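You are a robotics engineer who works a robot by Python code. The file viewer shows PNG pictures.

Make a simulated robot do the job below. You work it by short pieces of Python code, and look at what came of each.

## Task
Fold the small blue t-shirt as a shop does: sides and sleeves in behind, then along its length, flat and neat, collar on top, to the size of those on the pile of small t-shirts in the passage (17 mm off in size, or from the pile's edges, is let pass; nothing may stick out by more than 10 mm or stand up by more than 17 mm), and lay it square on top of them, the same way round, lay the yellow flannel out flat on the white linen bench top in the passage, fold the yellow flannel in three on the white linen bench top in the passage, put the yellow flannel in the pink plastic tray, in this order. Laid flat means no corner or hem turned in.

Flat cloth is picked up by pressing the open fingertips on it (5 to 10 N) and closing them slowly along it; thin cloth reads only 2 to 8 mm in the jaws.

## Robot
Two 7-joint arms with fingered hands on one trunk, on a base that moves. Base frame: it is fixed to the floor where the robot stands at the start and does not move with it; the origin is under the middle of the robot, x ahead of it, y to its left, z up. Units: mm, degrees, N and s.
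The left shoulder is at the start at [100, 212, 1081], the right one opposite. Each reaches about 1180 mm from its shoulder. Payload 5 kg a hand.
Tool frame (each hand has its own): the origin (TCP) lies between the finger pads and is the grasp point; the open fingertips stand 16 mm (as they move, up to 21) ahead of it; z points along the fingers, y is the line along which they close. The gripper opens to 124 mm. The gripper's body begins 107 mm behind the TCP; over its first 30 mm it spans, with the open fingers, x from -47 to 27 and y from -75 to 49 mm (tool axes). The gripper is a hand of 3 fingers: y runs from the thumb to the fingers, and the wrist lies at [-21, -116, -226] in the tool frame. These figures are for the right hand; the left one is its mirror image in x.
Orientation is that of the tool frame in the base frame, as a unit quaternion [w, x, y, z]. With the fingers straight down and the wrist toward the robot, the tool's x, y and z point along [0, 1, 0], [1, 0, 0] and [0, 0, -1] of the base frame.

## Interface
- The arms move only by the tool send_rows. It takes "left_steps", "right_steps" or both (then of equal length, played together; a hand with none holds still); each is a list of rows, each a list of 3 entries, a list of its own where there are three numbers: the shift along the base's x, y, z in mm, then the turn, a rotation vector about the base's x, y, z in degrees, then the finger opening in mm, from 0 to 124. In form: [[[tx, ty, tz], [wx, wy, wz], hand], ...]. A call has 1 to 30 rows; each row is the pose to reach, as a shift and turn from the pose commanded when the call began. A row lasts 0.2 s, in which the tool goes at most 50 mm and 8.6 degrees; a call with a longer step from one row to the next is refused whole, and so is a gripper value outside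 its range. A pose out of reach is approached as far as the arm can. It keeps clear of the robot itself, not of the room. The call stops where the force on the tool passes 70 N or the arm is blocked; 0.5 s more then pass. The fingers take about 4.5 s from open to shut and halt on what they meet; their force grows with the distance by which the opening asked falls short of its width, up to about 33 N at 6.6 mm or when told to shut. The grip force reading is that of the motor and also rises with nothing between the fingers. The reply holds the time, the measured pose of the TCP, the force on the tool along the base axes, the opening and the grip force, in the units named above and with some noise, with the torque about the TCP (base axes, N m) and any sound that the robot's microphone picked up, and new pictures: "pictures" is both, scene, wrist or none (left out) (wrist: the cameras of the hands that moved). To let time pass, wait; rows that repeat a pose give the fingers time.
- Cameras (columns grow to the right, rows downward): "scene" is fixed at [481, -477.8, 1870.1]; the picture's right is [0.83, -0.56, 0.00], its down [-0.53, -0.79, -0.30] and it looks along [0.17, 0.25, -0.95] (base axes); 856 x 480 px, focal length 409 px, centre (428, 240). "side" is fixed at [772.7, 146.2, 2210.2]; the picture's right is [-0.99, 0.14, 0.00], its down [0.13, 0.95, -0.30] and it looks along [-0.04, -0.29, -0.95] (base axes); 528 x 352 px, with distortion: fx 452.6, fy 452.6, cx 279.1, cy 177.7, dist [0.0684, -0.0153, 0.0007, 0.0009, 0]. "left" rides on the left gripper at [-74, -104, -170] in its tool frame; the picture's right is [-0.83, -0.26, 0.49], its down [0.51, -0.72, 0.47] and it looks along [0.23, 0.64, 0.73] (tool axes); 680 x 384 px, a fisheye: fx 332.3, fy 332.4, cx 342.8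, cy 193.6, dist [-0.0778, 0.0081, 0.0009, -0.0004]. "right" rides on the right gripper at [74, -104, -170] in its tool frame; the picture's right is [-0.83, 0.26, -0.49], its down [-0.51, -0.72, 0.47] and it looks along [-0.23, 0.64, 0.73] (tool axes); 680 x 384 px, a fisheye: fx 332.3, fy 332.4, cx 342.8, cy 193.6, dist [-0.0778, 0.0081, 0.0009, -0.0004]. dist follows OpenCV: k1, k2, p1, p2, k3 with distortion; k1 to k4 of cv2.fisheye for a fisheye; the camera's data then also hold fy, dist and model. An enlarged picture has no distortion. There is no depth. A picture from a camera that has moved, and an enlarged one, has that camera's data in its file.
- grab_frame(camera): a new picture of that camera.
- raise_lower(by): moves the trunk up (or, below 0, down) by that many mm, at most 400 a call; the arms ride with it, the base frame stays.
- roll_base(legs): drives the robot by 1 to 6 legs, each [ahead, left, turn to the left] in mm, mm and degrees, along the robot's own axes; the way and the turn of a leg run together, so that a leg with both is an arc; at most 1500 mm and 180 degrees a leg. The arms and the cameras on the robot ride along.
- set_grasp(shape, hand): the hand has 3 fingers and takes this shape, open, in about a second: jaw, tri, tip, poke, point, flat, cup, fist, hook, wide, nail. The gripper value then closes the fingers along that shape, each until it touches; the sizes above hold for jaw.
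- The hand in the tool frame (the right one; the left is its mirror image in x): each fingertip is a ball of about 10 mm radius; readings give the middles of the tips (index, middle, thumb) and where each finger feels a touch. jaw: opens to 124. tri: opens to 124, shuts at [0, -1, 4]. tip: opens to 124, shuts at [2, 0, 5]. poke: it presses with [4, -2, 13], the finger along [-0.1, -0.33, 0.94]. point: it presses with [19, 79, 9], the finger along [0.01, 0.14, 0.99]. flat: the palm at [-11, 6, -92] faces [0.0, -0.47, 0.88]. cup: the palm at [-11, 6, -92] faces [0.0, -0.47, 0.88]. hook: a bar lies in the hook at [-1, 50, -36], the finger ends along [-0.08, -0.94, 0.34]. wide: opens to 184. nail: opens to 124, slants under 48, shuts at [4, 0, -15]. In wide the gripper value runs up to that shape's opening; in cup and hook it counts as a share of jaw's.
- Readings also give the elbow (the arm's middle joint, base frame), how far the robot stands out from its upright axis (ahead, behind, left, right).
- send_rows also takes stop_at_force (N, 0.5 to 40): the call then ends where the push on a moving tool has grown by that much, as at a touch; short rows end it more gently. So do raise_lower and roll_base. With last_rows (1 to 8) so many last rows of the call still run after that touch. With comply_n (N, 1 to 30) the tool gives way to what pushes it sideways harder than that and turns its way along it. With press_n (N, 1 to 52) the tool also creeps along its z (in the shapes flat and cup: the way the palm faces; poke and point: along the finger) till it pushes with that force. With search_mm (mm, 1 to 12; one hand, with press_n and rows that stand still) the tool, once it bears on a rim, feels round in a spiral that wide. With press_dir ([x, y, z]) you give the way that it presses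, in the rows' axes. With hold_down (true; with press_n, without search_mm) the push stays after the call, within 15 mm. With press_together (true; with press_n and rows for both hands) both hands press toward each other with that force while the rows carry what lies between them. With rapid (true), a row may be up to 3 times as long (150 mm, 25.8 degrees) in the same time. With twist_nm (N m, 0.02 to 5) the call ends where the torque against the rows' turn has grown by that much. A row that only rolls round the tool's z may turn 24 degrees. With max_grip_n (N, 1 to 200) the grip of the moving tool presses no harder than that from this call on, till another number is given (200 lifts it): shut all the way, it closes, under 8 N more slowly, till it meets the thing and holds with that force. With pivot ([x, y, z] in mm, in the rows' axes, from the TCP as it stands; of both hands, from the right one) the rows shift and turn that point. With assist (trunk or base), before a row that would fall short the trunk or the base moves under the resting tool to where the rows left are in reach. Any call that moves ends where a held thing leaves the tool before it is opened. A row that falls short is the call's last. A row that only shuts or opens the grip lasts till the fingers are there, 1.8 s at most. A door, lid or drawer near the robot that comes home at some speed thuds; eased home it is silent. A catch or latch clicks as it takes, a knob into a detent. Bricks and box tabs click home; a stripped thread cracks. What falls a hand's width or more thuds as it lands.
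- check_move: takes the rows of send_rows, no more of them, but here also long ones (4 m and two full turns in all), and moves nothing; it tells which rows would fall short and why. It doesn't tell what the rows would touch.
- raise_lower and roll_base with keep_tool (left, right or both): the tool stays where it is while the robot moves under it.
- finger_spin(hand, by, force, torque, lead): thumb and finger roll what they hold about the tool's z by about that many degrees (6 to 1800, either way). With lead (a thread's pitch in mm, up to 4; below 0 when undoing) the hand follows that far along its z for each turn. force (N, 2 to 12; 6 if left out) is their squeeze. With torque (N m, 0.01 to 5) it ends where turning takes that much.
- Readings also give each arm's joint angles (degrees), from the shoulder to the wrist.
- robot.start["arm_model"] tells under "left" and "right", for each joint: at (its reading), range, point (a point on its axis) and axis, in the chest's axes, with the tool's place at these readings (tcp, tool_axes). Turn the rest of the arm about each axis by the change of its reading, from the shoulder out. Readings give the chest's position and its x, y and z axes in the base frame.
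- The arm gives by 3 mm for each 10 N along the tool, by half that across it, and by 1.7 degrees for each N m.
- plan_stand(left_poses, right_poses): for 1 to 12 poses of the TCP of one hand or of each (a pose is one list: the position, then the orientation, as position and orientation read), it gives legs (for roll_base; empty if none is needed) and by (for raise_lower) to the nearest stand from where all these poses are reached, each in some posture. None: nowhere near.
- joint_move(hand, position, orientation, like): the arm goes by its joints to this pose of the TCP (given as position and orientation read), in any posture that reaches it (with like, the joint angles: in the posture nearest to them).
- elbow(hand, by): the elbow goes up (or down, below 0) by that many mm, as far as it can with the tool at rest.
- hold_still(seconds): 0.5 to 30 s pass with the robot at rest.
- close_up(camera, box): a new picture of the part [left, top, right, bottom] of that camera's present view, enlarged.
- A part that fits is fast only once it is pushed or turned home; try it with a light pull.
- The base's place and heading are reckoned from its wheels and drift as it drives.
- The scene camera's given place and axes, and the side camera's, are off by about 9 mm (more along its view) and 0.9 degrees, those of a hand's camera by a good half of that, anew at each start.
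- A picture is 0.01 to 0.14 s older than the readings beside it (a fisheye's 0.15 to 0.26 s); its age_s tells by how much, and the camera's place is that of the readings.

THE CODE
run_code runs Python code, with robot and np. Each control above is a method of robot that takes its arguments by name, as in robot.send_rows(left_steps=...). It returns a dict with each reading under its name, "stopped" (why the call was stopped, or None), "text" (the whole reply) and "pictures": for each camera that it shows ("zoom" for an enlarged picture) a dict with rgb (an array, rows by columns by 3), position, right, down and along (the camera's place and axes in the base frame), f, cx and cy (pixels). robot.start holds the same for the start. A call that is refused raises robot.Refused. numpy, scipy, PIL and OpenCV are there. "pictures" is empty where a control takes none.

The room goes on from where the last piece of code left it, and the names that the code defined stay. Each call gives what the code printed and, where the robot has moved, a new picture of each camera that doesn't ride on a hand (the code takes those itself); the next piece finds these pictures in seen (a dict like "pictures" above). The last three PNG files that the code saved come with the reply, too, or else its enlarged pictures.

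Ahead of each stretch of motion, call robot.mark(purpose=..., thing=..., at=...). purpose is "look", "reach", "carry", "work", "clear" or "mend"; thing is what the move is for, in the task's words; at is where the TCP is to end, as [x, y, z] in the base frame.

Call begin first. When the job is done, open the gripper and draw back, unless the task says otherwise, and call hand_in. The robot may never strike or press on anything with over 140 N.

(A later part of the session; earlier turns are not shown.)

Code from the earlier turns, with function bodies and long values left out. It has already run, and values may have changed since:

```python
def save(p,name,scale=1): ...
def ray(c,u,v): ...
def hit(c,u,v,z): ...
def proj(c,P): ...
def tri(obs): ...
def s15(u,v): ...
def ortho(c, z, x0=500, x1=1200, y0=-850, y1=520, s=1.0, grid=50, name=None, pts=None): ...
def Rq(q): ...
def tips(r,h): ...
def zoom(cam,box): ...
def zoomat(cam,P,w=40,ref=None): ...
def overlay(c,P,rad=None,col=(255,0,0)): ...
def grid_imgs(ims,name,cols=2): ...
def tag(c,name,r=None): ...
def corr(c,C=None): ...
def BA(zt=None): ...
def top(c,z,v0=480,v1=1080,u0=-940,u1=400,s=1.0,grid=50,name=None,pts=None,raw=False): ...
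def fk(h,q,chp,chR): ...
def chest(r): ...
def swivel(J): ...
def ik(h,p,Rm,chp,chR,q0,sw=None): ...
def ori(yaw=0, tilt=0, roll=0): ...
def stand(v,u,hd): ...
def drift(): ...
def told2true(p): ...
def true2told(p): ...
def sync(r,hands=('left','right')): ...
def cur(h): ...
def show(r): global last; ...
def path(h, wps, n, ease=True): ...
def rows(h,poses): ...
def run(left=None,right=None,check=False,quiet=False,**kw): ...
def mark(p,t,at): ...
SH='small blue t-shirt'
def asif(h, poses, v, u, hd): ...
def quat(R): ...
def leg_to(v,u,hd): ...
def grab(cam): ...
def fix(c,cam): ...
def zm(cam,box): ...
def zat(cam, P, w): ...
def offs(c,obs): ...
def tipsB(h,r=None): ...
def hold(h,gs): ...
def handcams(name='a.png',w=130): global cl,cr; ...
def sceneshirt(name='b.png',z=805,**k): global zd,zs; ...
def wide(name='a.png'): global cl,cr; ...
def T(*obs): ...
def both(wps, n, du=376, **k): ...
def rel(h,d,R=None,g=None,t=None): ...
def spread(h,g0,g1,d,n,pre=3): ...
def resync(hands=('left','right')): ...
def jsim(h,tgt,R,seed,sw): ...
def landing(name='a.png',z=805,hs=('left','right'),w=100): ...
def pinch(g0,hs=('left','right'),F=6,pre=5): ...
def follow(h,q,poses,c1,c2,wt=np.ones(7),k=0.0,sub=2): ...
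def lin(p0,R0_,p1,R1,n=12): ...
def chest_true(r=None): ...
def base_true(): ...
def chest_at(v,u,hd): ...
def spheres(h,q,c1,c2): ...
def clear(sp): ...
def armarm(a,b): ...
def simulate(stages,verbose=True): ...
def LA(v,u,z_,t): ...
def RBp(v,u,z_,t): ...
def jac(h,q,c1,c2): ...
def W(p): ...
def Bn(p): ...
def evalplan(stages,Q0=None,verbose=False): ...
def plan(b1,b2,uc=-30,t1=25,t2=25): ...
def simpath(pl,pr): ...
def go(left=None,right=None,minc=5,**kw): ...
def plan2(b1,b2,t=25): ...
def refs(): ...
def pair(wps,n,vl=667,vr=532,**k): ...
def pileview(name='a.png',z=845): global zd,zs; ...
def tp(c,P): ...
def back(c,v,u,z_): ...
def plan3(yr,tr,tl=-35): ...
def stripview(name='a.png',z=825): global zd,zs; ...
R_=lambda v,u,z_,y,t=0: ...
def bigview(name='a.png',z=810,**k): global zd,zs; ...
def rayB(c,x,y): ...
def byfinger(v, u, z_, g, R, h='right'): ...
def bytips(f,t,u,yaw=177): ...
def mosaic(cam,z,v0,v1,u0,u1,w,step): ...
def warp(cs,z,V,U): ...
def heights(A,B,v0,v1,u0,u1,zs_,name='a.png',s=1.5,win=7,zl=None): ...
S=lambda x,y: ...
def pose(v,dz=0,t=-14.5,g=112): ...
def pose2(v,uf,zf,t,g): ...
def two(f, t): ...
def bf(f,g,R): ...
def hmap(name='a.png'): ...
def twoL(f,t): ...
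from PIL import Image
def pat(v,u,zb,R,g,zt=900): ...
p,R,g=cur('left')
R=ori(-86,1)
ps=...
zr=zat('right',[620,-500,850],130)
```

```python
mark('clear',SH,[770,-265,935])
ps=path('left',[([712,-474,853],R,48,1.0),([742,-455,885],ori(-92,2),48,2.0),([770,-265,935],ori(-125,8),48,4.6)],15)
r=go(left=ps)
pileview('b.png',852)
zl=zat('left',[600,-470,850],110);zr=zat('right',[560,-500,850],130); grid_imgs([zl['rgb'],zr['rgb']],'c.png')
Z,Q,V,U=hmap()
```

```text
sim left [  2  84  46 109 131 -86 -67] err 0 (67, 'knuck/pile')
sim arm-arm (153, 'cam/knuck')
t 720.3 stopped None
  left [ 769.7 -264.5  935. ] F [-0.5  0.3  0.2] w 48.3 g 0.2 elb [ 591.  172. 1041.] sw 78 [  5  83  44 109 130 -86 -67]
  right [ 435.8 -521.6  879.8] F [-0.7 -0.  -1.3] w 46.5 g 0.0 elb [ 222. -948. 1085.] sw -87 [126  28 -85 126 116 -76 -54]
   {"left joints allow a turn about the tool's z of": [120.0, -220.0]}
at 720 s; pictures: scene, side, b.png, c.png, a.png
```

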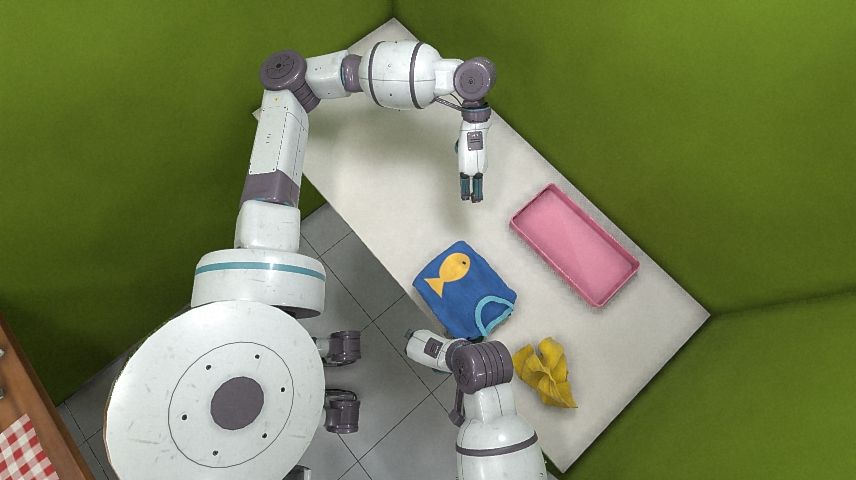

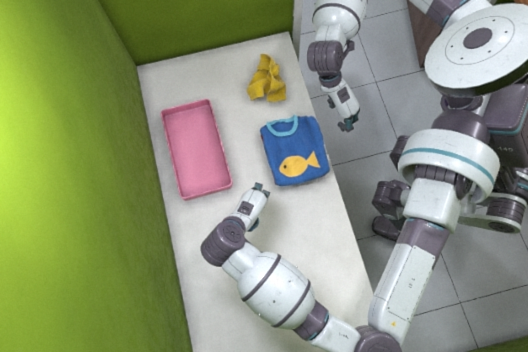

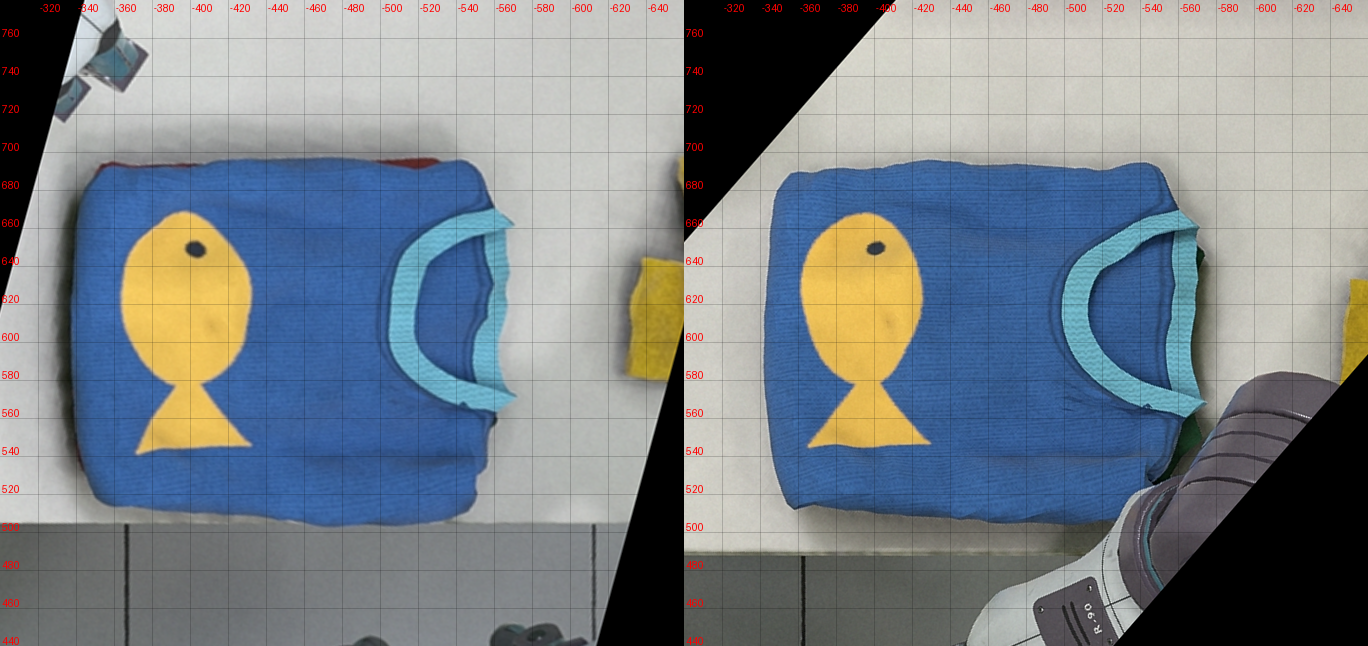

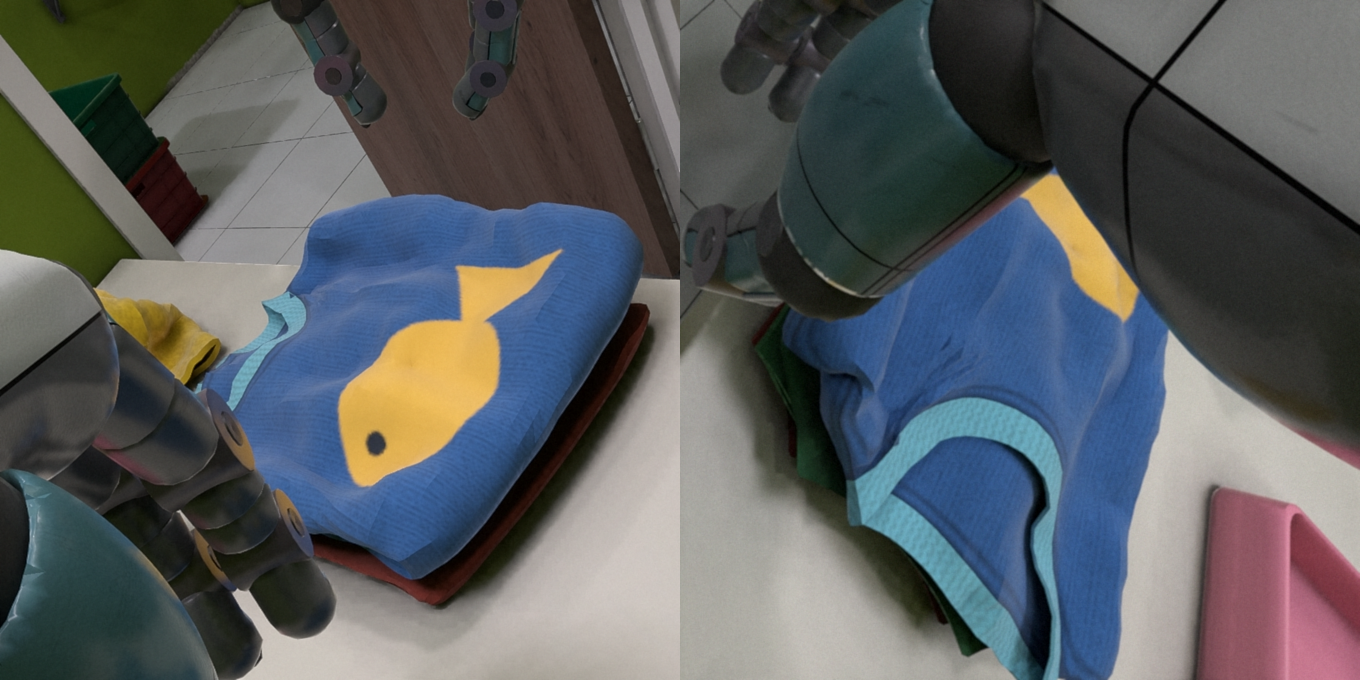

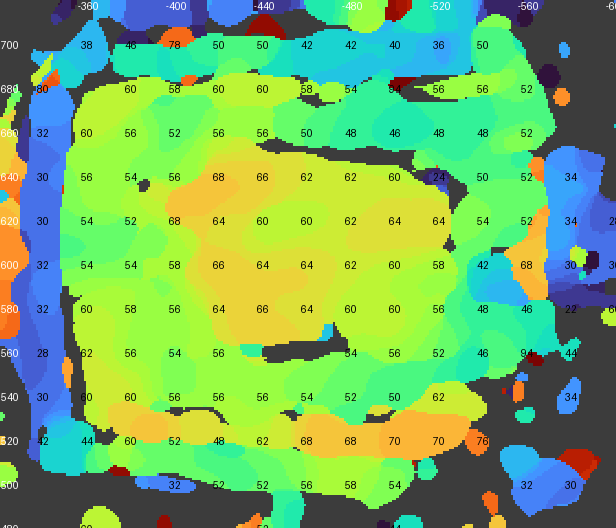

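```python
mark('work',SH,[538,-490,853])
R=ori(100,0)
ps=path('right',[([475,-503,905],ori(104,-3),46),([506,-490,886],R,46)],8)
ps+=[(np.array([v,-490,z]),R,46.) for v,z in ((511,876),(517,866),(523,858),(529,854),(535,853),(540,853),(542,853),(542,853),(541,862),(538,876),(532,892))]
r=go(right=ps,quiet=True)
mark('clear',SH,[420,-540,900])
r=go(right=path('right',[([490,-505,905],ori(102,-4),46),([420,-540,900],ori(106,-12),46)],8))
pileview('b.png',852)
zl=zat('left',[600,-470,850],110);zr=zat('right',[560,-500,850],130); grid_imgs([zl['rgb'],zr['rgb']],'c.png')
Z,Q,V,U=hmap()
```

```text
sim right [124  22 -83 113 119 -72 -52] err 0 (39, 'fore0/Rwall')
sim arm-arm (238, 'knuck/knuck')
sim right [130  31 -85 129 115 -77 -49] err 0 (42, 'fore0/Rwall')
sim arm-arm (248, 'knuck/knuck')
t 726.7 stopped None
  left [ 769.8 -264.8  934.5] F [-0.1  0.5  0.2] w 48.3 g 0.1 elb [ 590.  172. 1046.] sw 79 [  2  84  46 109 130 -86 -67]
  right [ 420.2 -539.5  899.9] F [-1.   0.5 -1.2] w 46.4 g 0.1 elb [ 201. -956. 1113.] sw -89 [130  31 -85 130 115 -77 -48]
   {"right joints allow a turn about the tool's z of": [50.0, -150.0]}
at 727 s; pictures: scene, side, b.png, c.png, a.png
```

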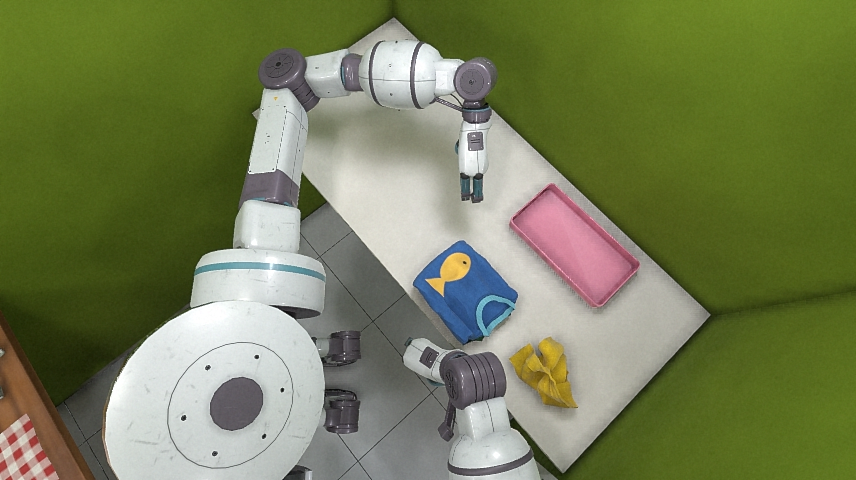

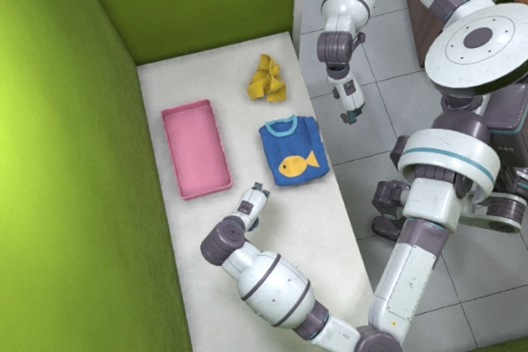

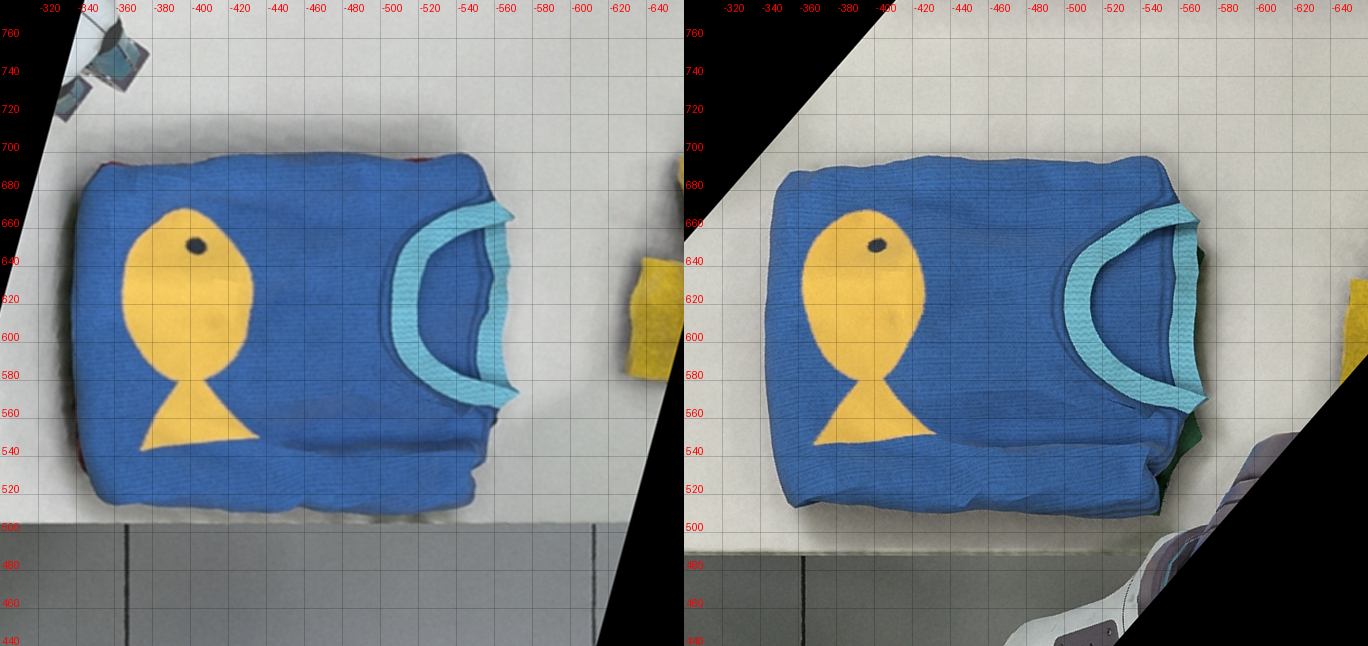

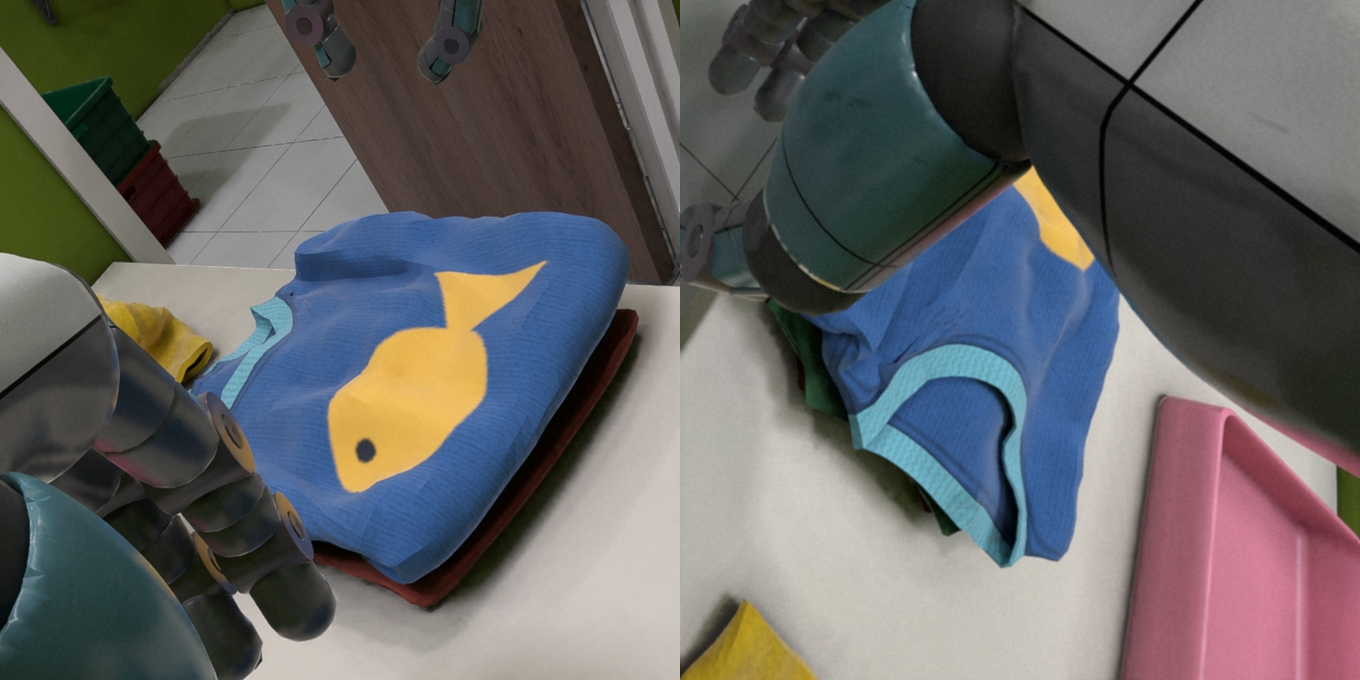

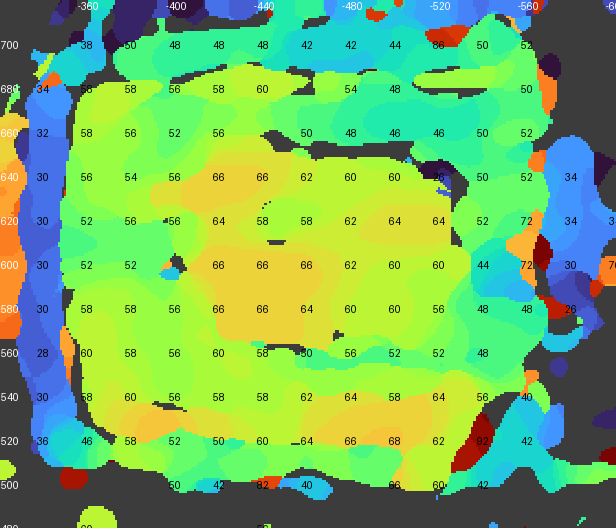

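```python
mark('work',SH,[602,-343,853])
R=ori(-188,1)
ps=path('left',[([690,-280,905],ori(-160,4),46),([602,-302,853],R,46)],13)
ps+=[(np.array([602,u,852]),R,46.) for u in (-310,-319,-328,-336,-342,-346,-346)]
simpath(ps,[cur('right')]*len(ps))
r=go(left=ps)
print(tipsB('left').round())
pileview('b.png',852)
```

```text
left [ -11  111   40  127  134  -82 -106] err 0 (69, 'knuck/pile') elb [ 685.   42. 1193.]
right [130  31 -85 129 115 -77 -49] err 0 (68, 'barrel/Rwall') elb [ 201. -957. 1112.]
arm-arm (156, 'knuck/knuck')
sim left [ -11  111   40  127  134  -82 -106] err 0 (69, 'knuck/pile')
sim arm-arm (156, 'knuck/knuck')
t 731.2 stopped None
  left [ 601.7 -346.3  851.8] F [0.  1.1 0.4] w 45.6 g 0.0 elb [ 684.   43. 1191.] sw 107 [ -11  111   40  127  134  -82 -106]
  right [ 420.2 -539.1  900.5] F [-0.7  0.5 -1.6] w 46.4 g 0.1 elb [ 202. -956. 1113.] sw -89 [130  31 -85 129 115 -77 -48]
   {"left joints allow a turn about the tool's z of": [100.0, -90.0]}
[[ 571. -334.  848.]
 [ 566. -358.  847.]
 [ 635. -351.  847.]]
at 732 s; pictures: scene, side, b.png
```

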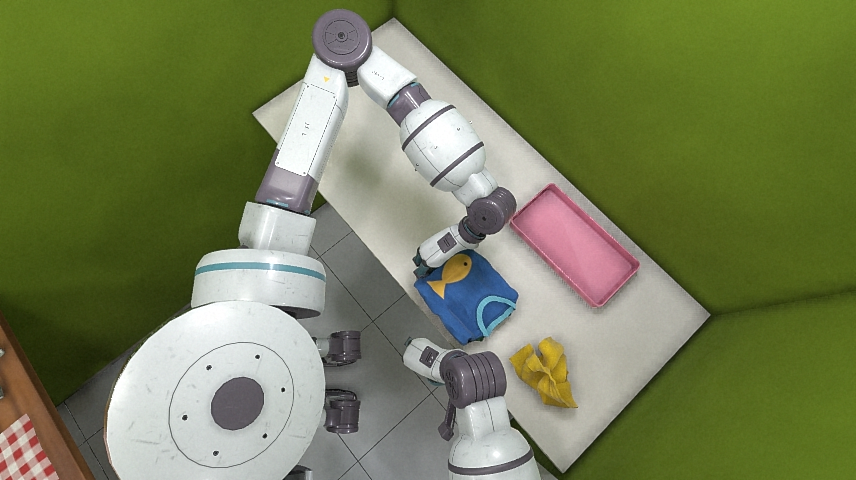

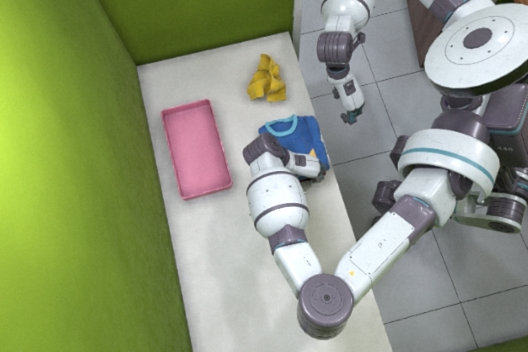

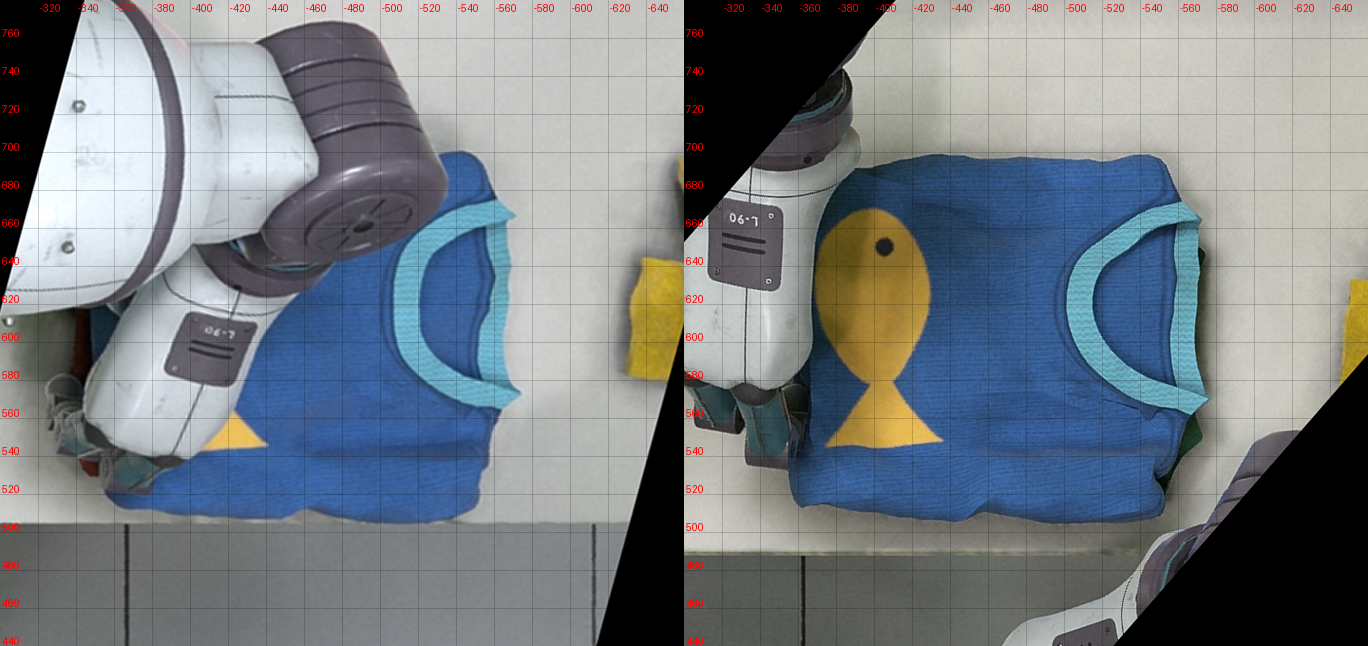

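```python
mark('clear',SH,[770,-265,935])
ps=path('left',[([602,-312,854],R,46,1.0),([660,-280,895],ori(-168,4),46,2.2),([770,-265,935],ori(-125,8),46,4.6)],16)
r=go(left=ps)
def assess():
    global zl,zr,Z,Q,V,U
    pileview('b.png',852)
    zl=zat('left',[600,-470,850],110);zr=zat('right',[560,-500,850],130); grid_imgs([zl['rgb'],zr['rgb']],'c.png')
    Z,Q,V,U=hmap()
assess()
```

```text
sim left [  3  84  45 109 131 -86 -67] err 0 (69, 'knuck/pile')
sim arm-arm (159, 'knuck/knuck')
t 735.3 stopped None
  left [ 770.4 -264.3  934.7] F [-0.6  0.7  0.2] w 45.6 g 0.0 elb [ 591.  172. 1046.] sw 79 [  2  84  46 109 130 -86 -67]
  right [ 420.2 -538.9  900.7] F [-1.1  0.3 -1.4] w 46.4 g 0.1 elb [ 202. -956. 1113.] sw -89 [130  31 -85 129 115 -77 -48]
   {"left joints allow a turn about the tool's z of": [120.0, -220.0]}
at 735 s; pictures: scene, side, b.png, c.png, a.png
```

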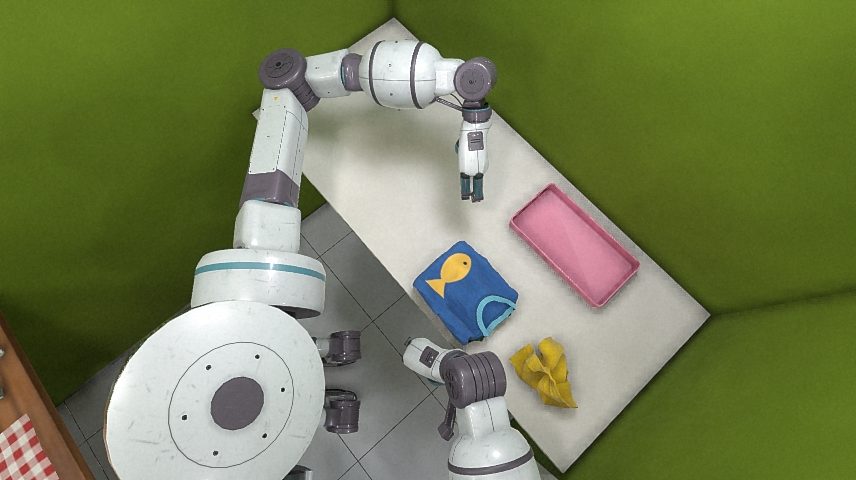

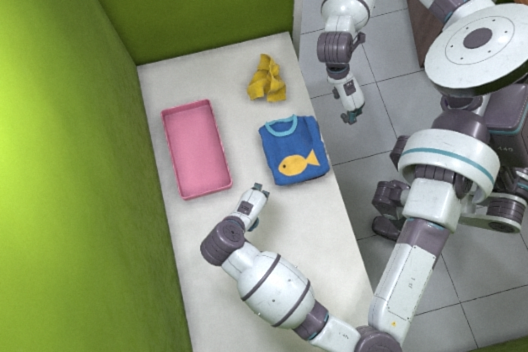

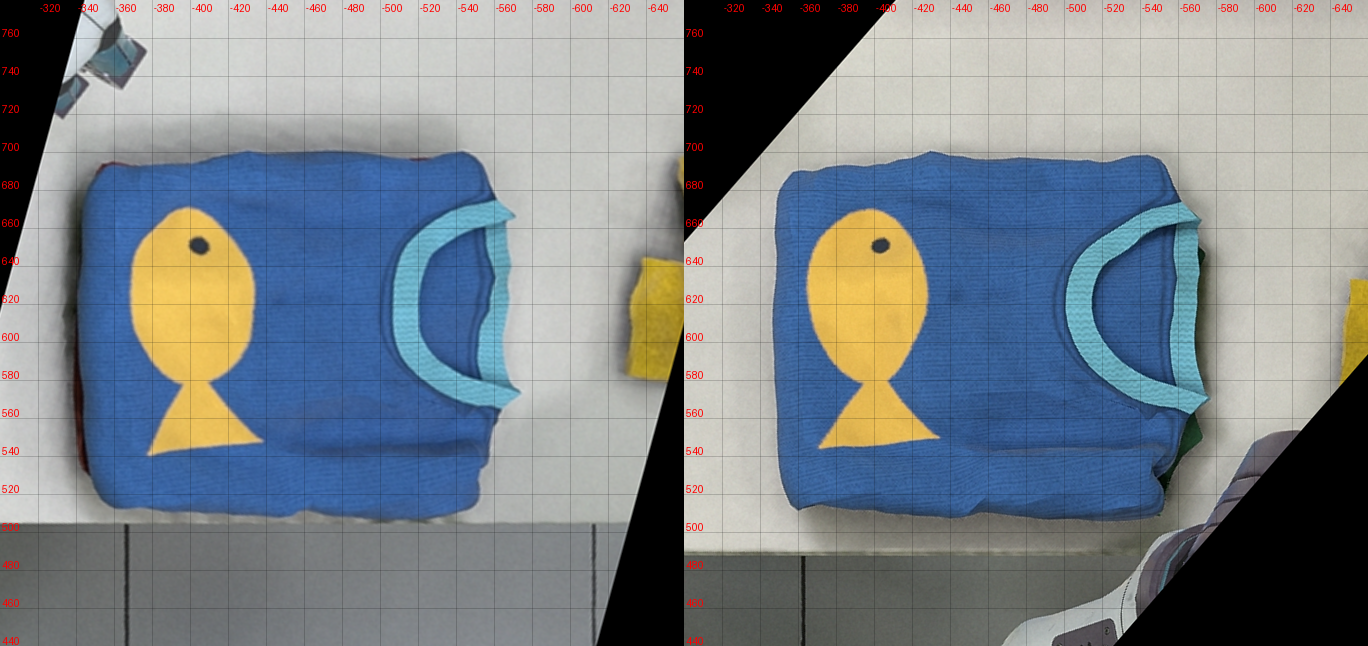

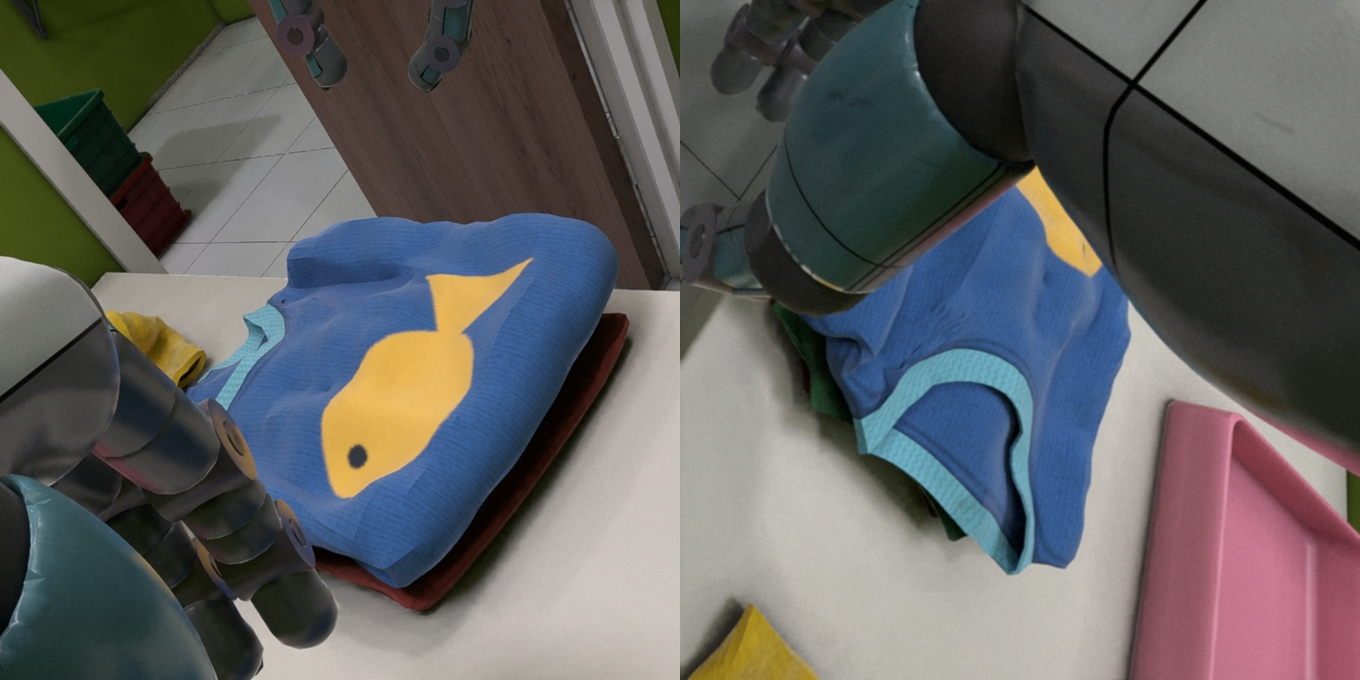

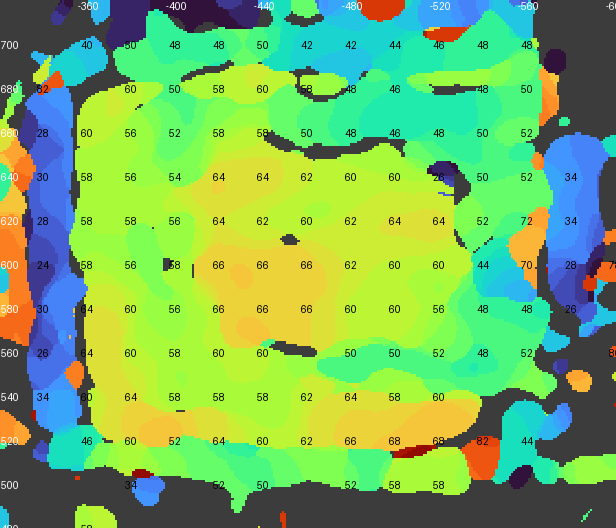

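```python
mark('work',SH,[676,-458,852])
R=ori(-86,1)
ps=path('left',[([752,-400,905],ori(-102,3),46),([728,-458,853],R,46)],12)
ps+=[(np.array([v,-458,852]),R,46.) for v in (719,710,701,692,685,679,675,675,680,690,704)]
r=go(left=ps,quiet=True)
mark('clear',SH,[770,-265,935])
r=go(left=path('left',[([722,-456,858],R,46,0.6),([748,-430,890],ori(-94,2),46,1.6),([770,-265,935],ori(-125,8),46,4.0)],13))
assess()
```

```text
sim left [ -5 103  35 129  93 -41   1] err 0 (69, 'knuck/pile')
sim arm-arm (169, 'cam/knuck')
sim left [  3  83  45 109 131 -86 -67] err 0 (74, 'knuck/pile')
sim arm-arm (197, 'cam/knuck')
t 743.4 stopped None
  left [ 769.6 -264.5  935. ] F [-0.3  0.3  0.2] w 47.9 g 0.0 elb [ 591.  172. 1041.] sw 78 [  5  83  44 109 130 -86 -67]
  right [ 420.3 -538.8  900.6] F [-0.9  0.4 -1.4] w 46.4 g 0.0 elb [ 202. -956. 1114.] sw -89 [130  31 -85 129 115 -77 -48]
   {"left joints allow a turn about the tool's z of": [120.0, -220.0]}
at 743 s; pictures: scene, side, b.png, c.png, a.png
```

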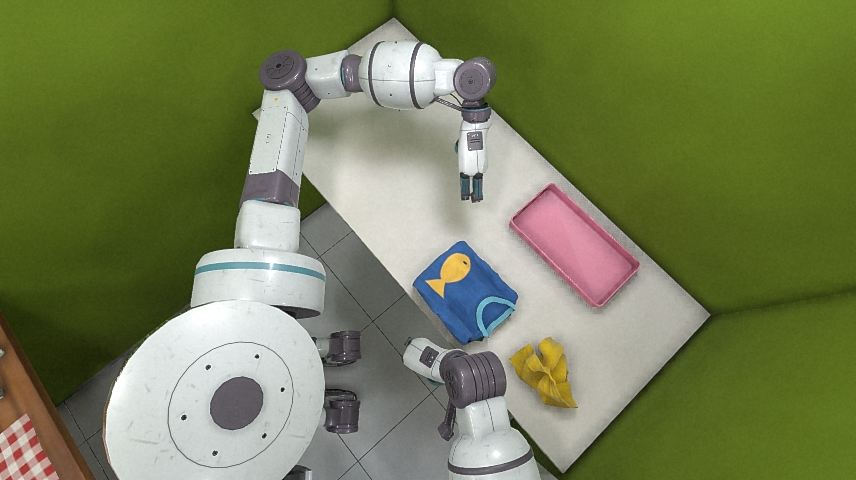

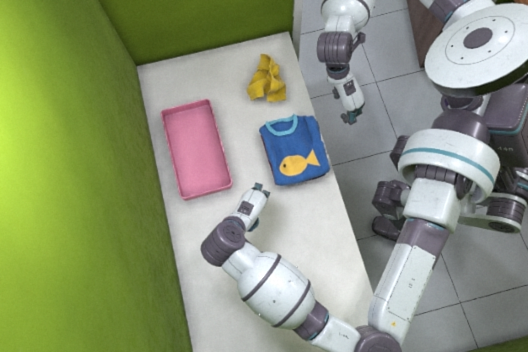

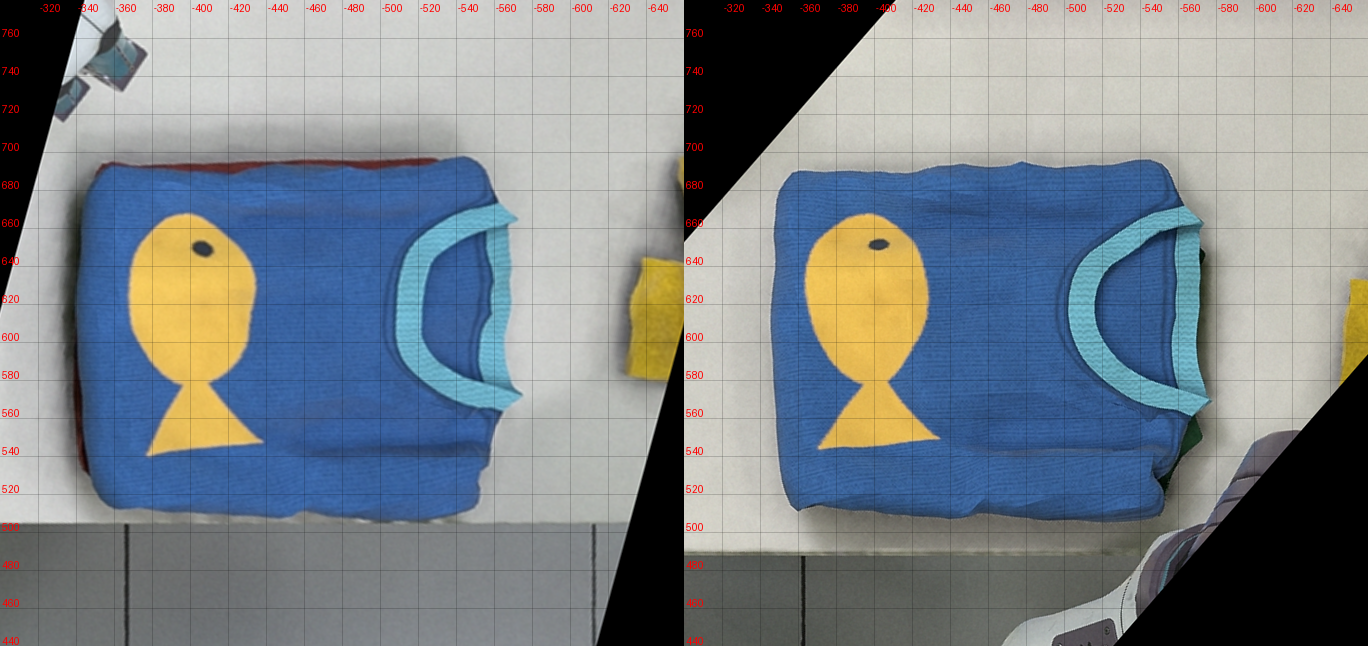

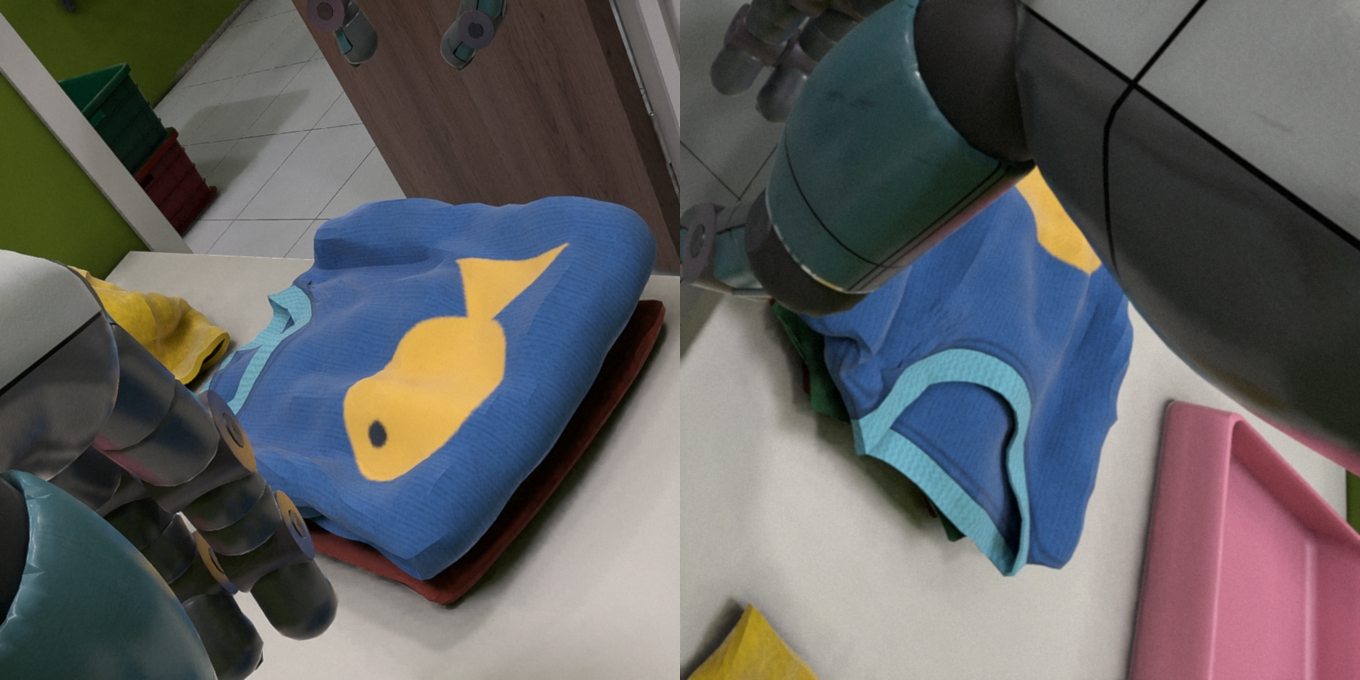

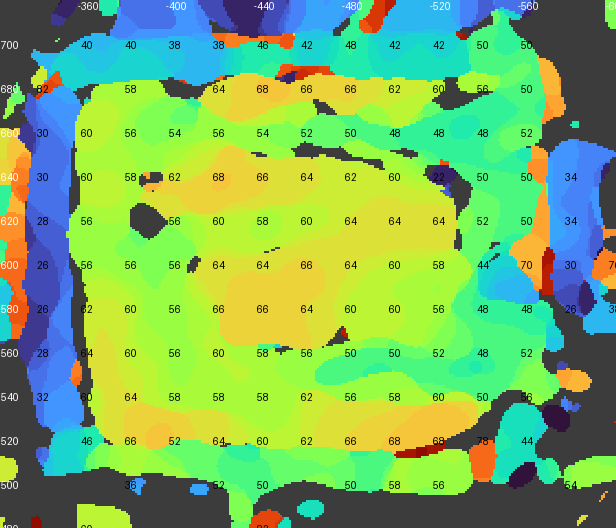

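```python
FL='yellow flannel'
f1=zat('scene',[635,-745,820],76); f2=zat('side',[635,-745,820],44); f3=zat('left',[630,-730,820],57); f4=zat('right',[630,-745,820],110)
Image.fromarray(f1['rgb']).resize((1712,960),Image.BICUBIC).save('a.png')
grid_imgs([f3['rgb'],f4['rgb']],'b.png')
Image.fromarray(f2['rgb']).resize((1056,708),Image.BICUBIC).save('c.png')
```

```text
at 743 s; pictures: a.png, b.png, c.png
```

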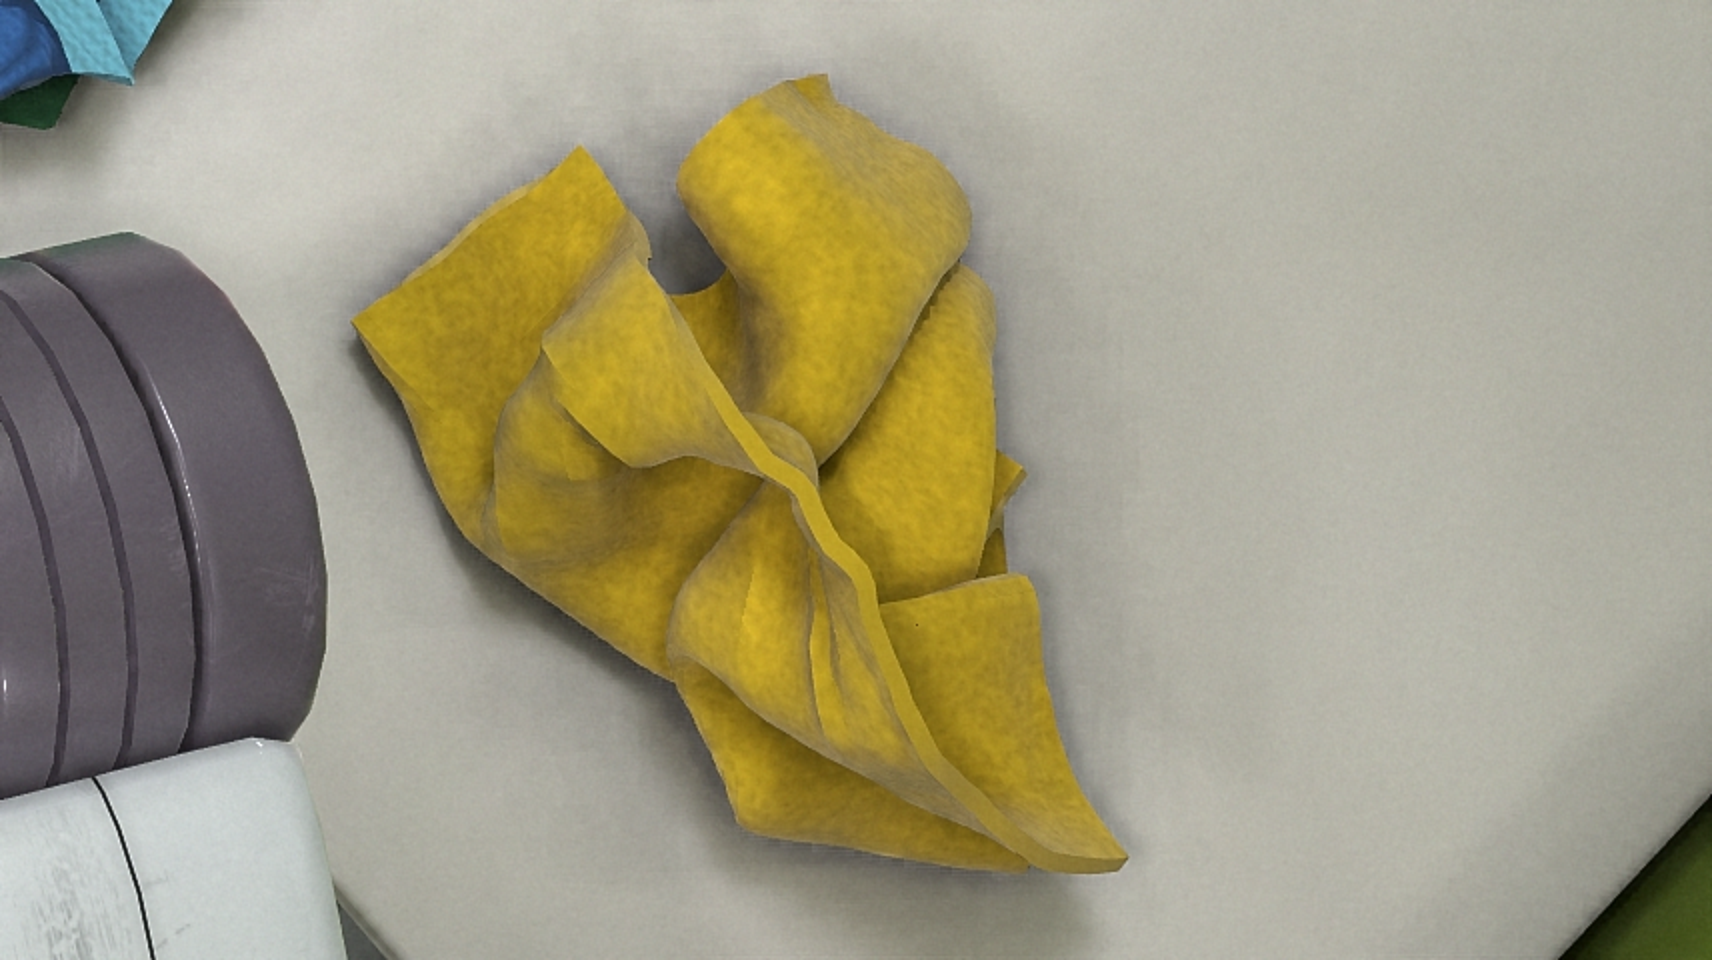

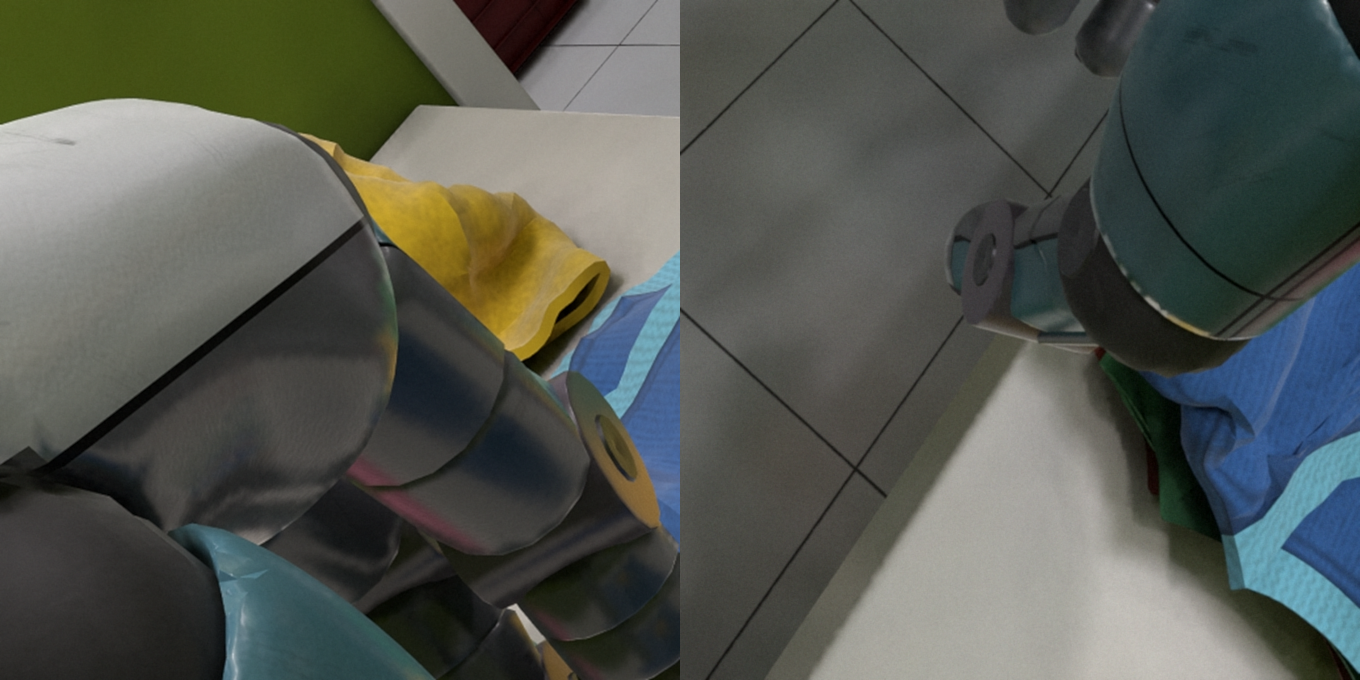

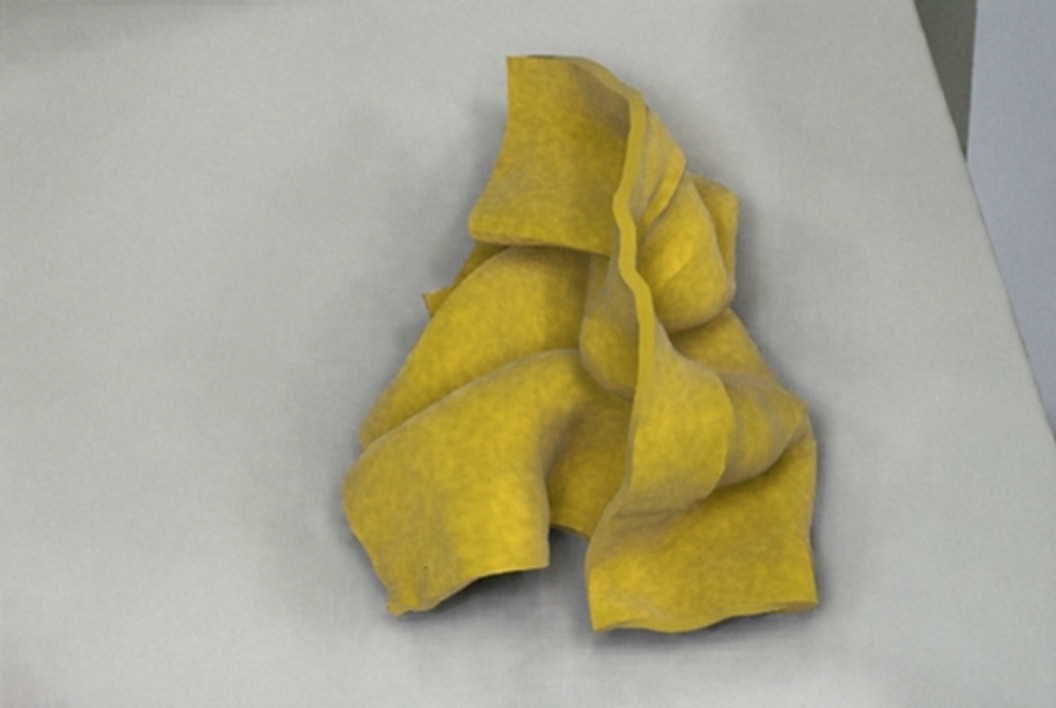

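```python
pairs={'A':((1127,857),(507,57)),'B':((581,147),(595,630)),'foldB':((353,322),(818,604)),'C':((1025,470),(423,295)),'D':((826,74),(392,612)),'kink':((1025,578),(472,232))}
for k,(a,b) in pairs.items(): print(k,T((f1,a[0]/2,a[1]/2),(f2,b[0]/2,b[1]/2)))
h1=np.array([(1124,864),(1085,863),(1040,853),(990,815),(935,765),(900,695),(880,630),(860,572),(828,545),(800,488),(765,462),(735,425),(700,365),(672,305),(648,255),(632,215),(605,180),(581,149)])/2
h2=np.array([(507,57),(540,57),(580,60),(610,75),(636,100),(637,135),(629,180),(621,212),(628,240),(627,270),(643,293),(647,330),(643,375),(636,430),(626,485),(603,520),(590,560),(592,600),(595,630)])/2
def dens(h,n=300):
    s=np.r_[0,np.cumsum(np.linalg.norm(np.diff(h,axis=0),axis=1))];t=np.linspace(0,s[-1],n);return np.c_[np.interp(t,s,h[:,0]),np.interp(t,s,h[:,1])]
H2=dens(h2,150);out=[]
for i,a in enumerate(h1):
    best=min(((np.sum(np.abs(e)),tuple(P)) for P,e in (T((f1,*a),(f2,*b)) for b in H2) if 798<P[2]<885),default=None)
    out.append(best[1]);print(i,np.round(best[1]),round(best[0],1))
out=np.array(out);print(np.linalg.norm(np.diff(out,axis=0),axis=1).sum())
```

```text
A (array([ 619.6, -831.3,  836. ]), [0.2, 0.2])
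B (array([ 640.2, -655.6,  817.3]), [0.2, 0.2])
foldB (array([ 576.1, -649.4,  812.3]), [0.3, 0.3])
C (array([ 661.9, -765.5,  829.6]), [0.2, 0.2])
D (array([ 694.5, -681.2,  809. ]), [1.0, 1.0])
kink (array([ 644. , -779.1,  834.9]), [0.3, 0.3])
0 [ 618. -832.  834.] 0.0
1 [ 610. -824.  843.] 0.4
2 [ 603. -814.  854.] 0.2
3 [ 598. -798.  869.] 0.4
4 [ 594. -781.  881.] 0.2
5 [ 598. -766.  885.] 0.6
6 [ 603. -754.  885.] 1.6
7 [ 608. -744.  885.] 1.6
8 [ 608. -737.  884.] 0.2
9 [ 610. -724.  885.] 2.2
10 [ 609. -716.  884.] 1.8
11 [ 610. -708.  883.] 0.8
12 [ 614. -696.  880.] 0.2
13 [ 619. -684.  877.] 0.2
14 [ 624. -674.  870.] 0.2
15 [ 637. -672.  826.] 0.2
16 [ 639. -664.  820.] 0.0
17 [ 640. -656.  819.] 0.4
255.41788491320668
at 743 s; pictures: none, as the robot has not moved
```

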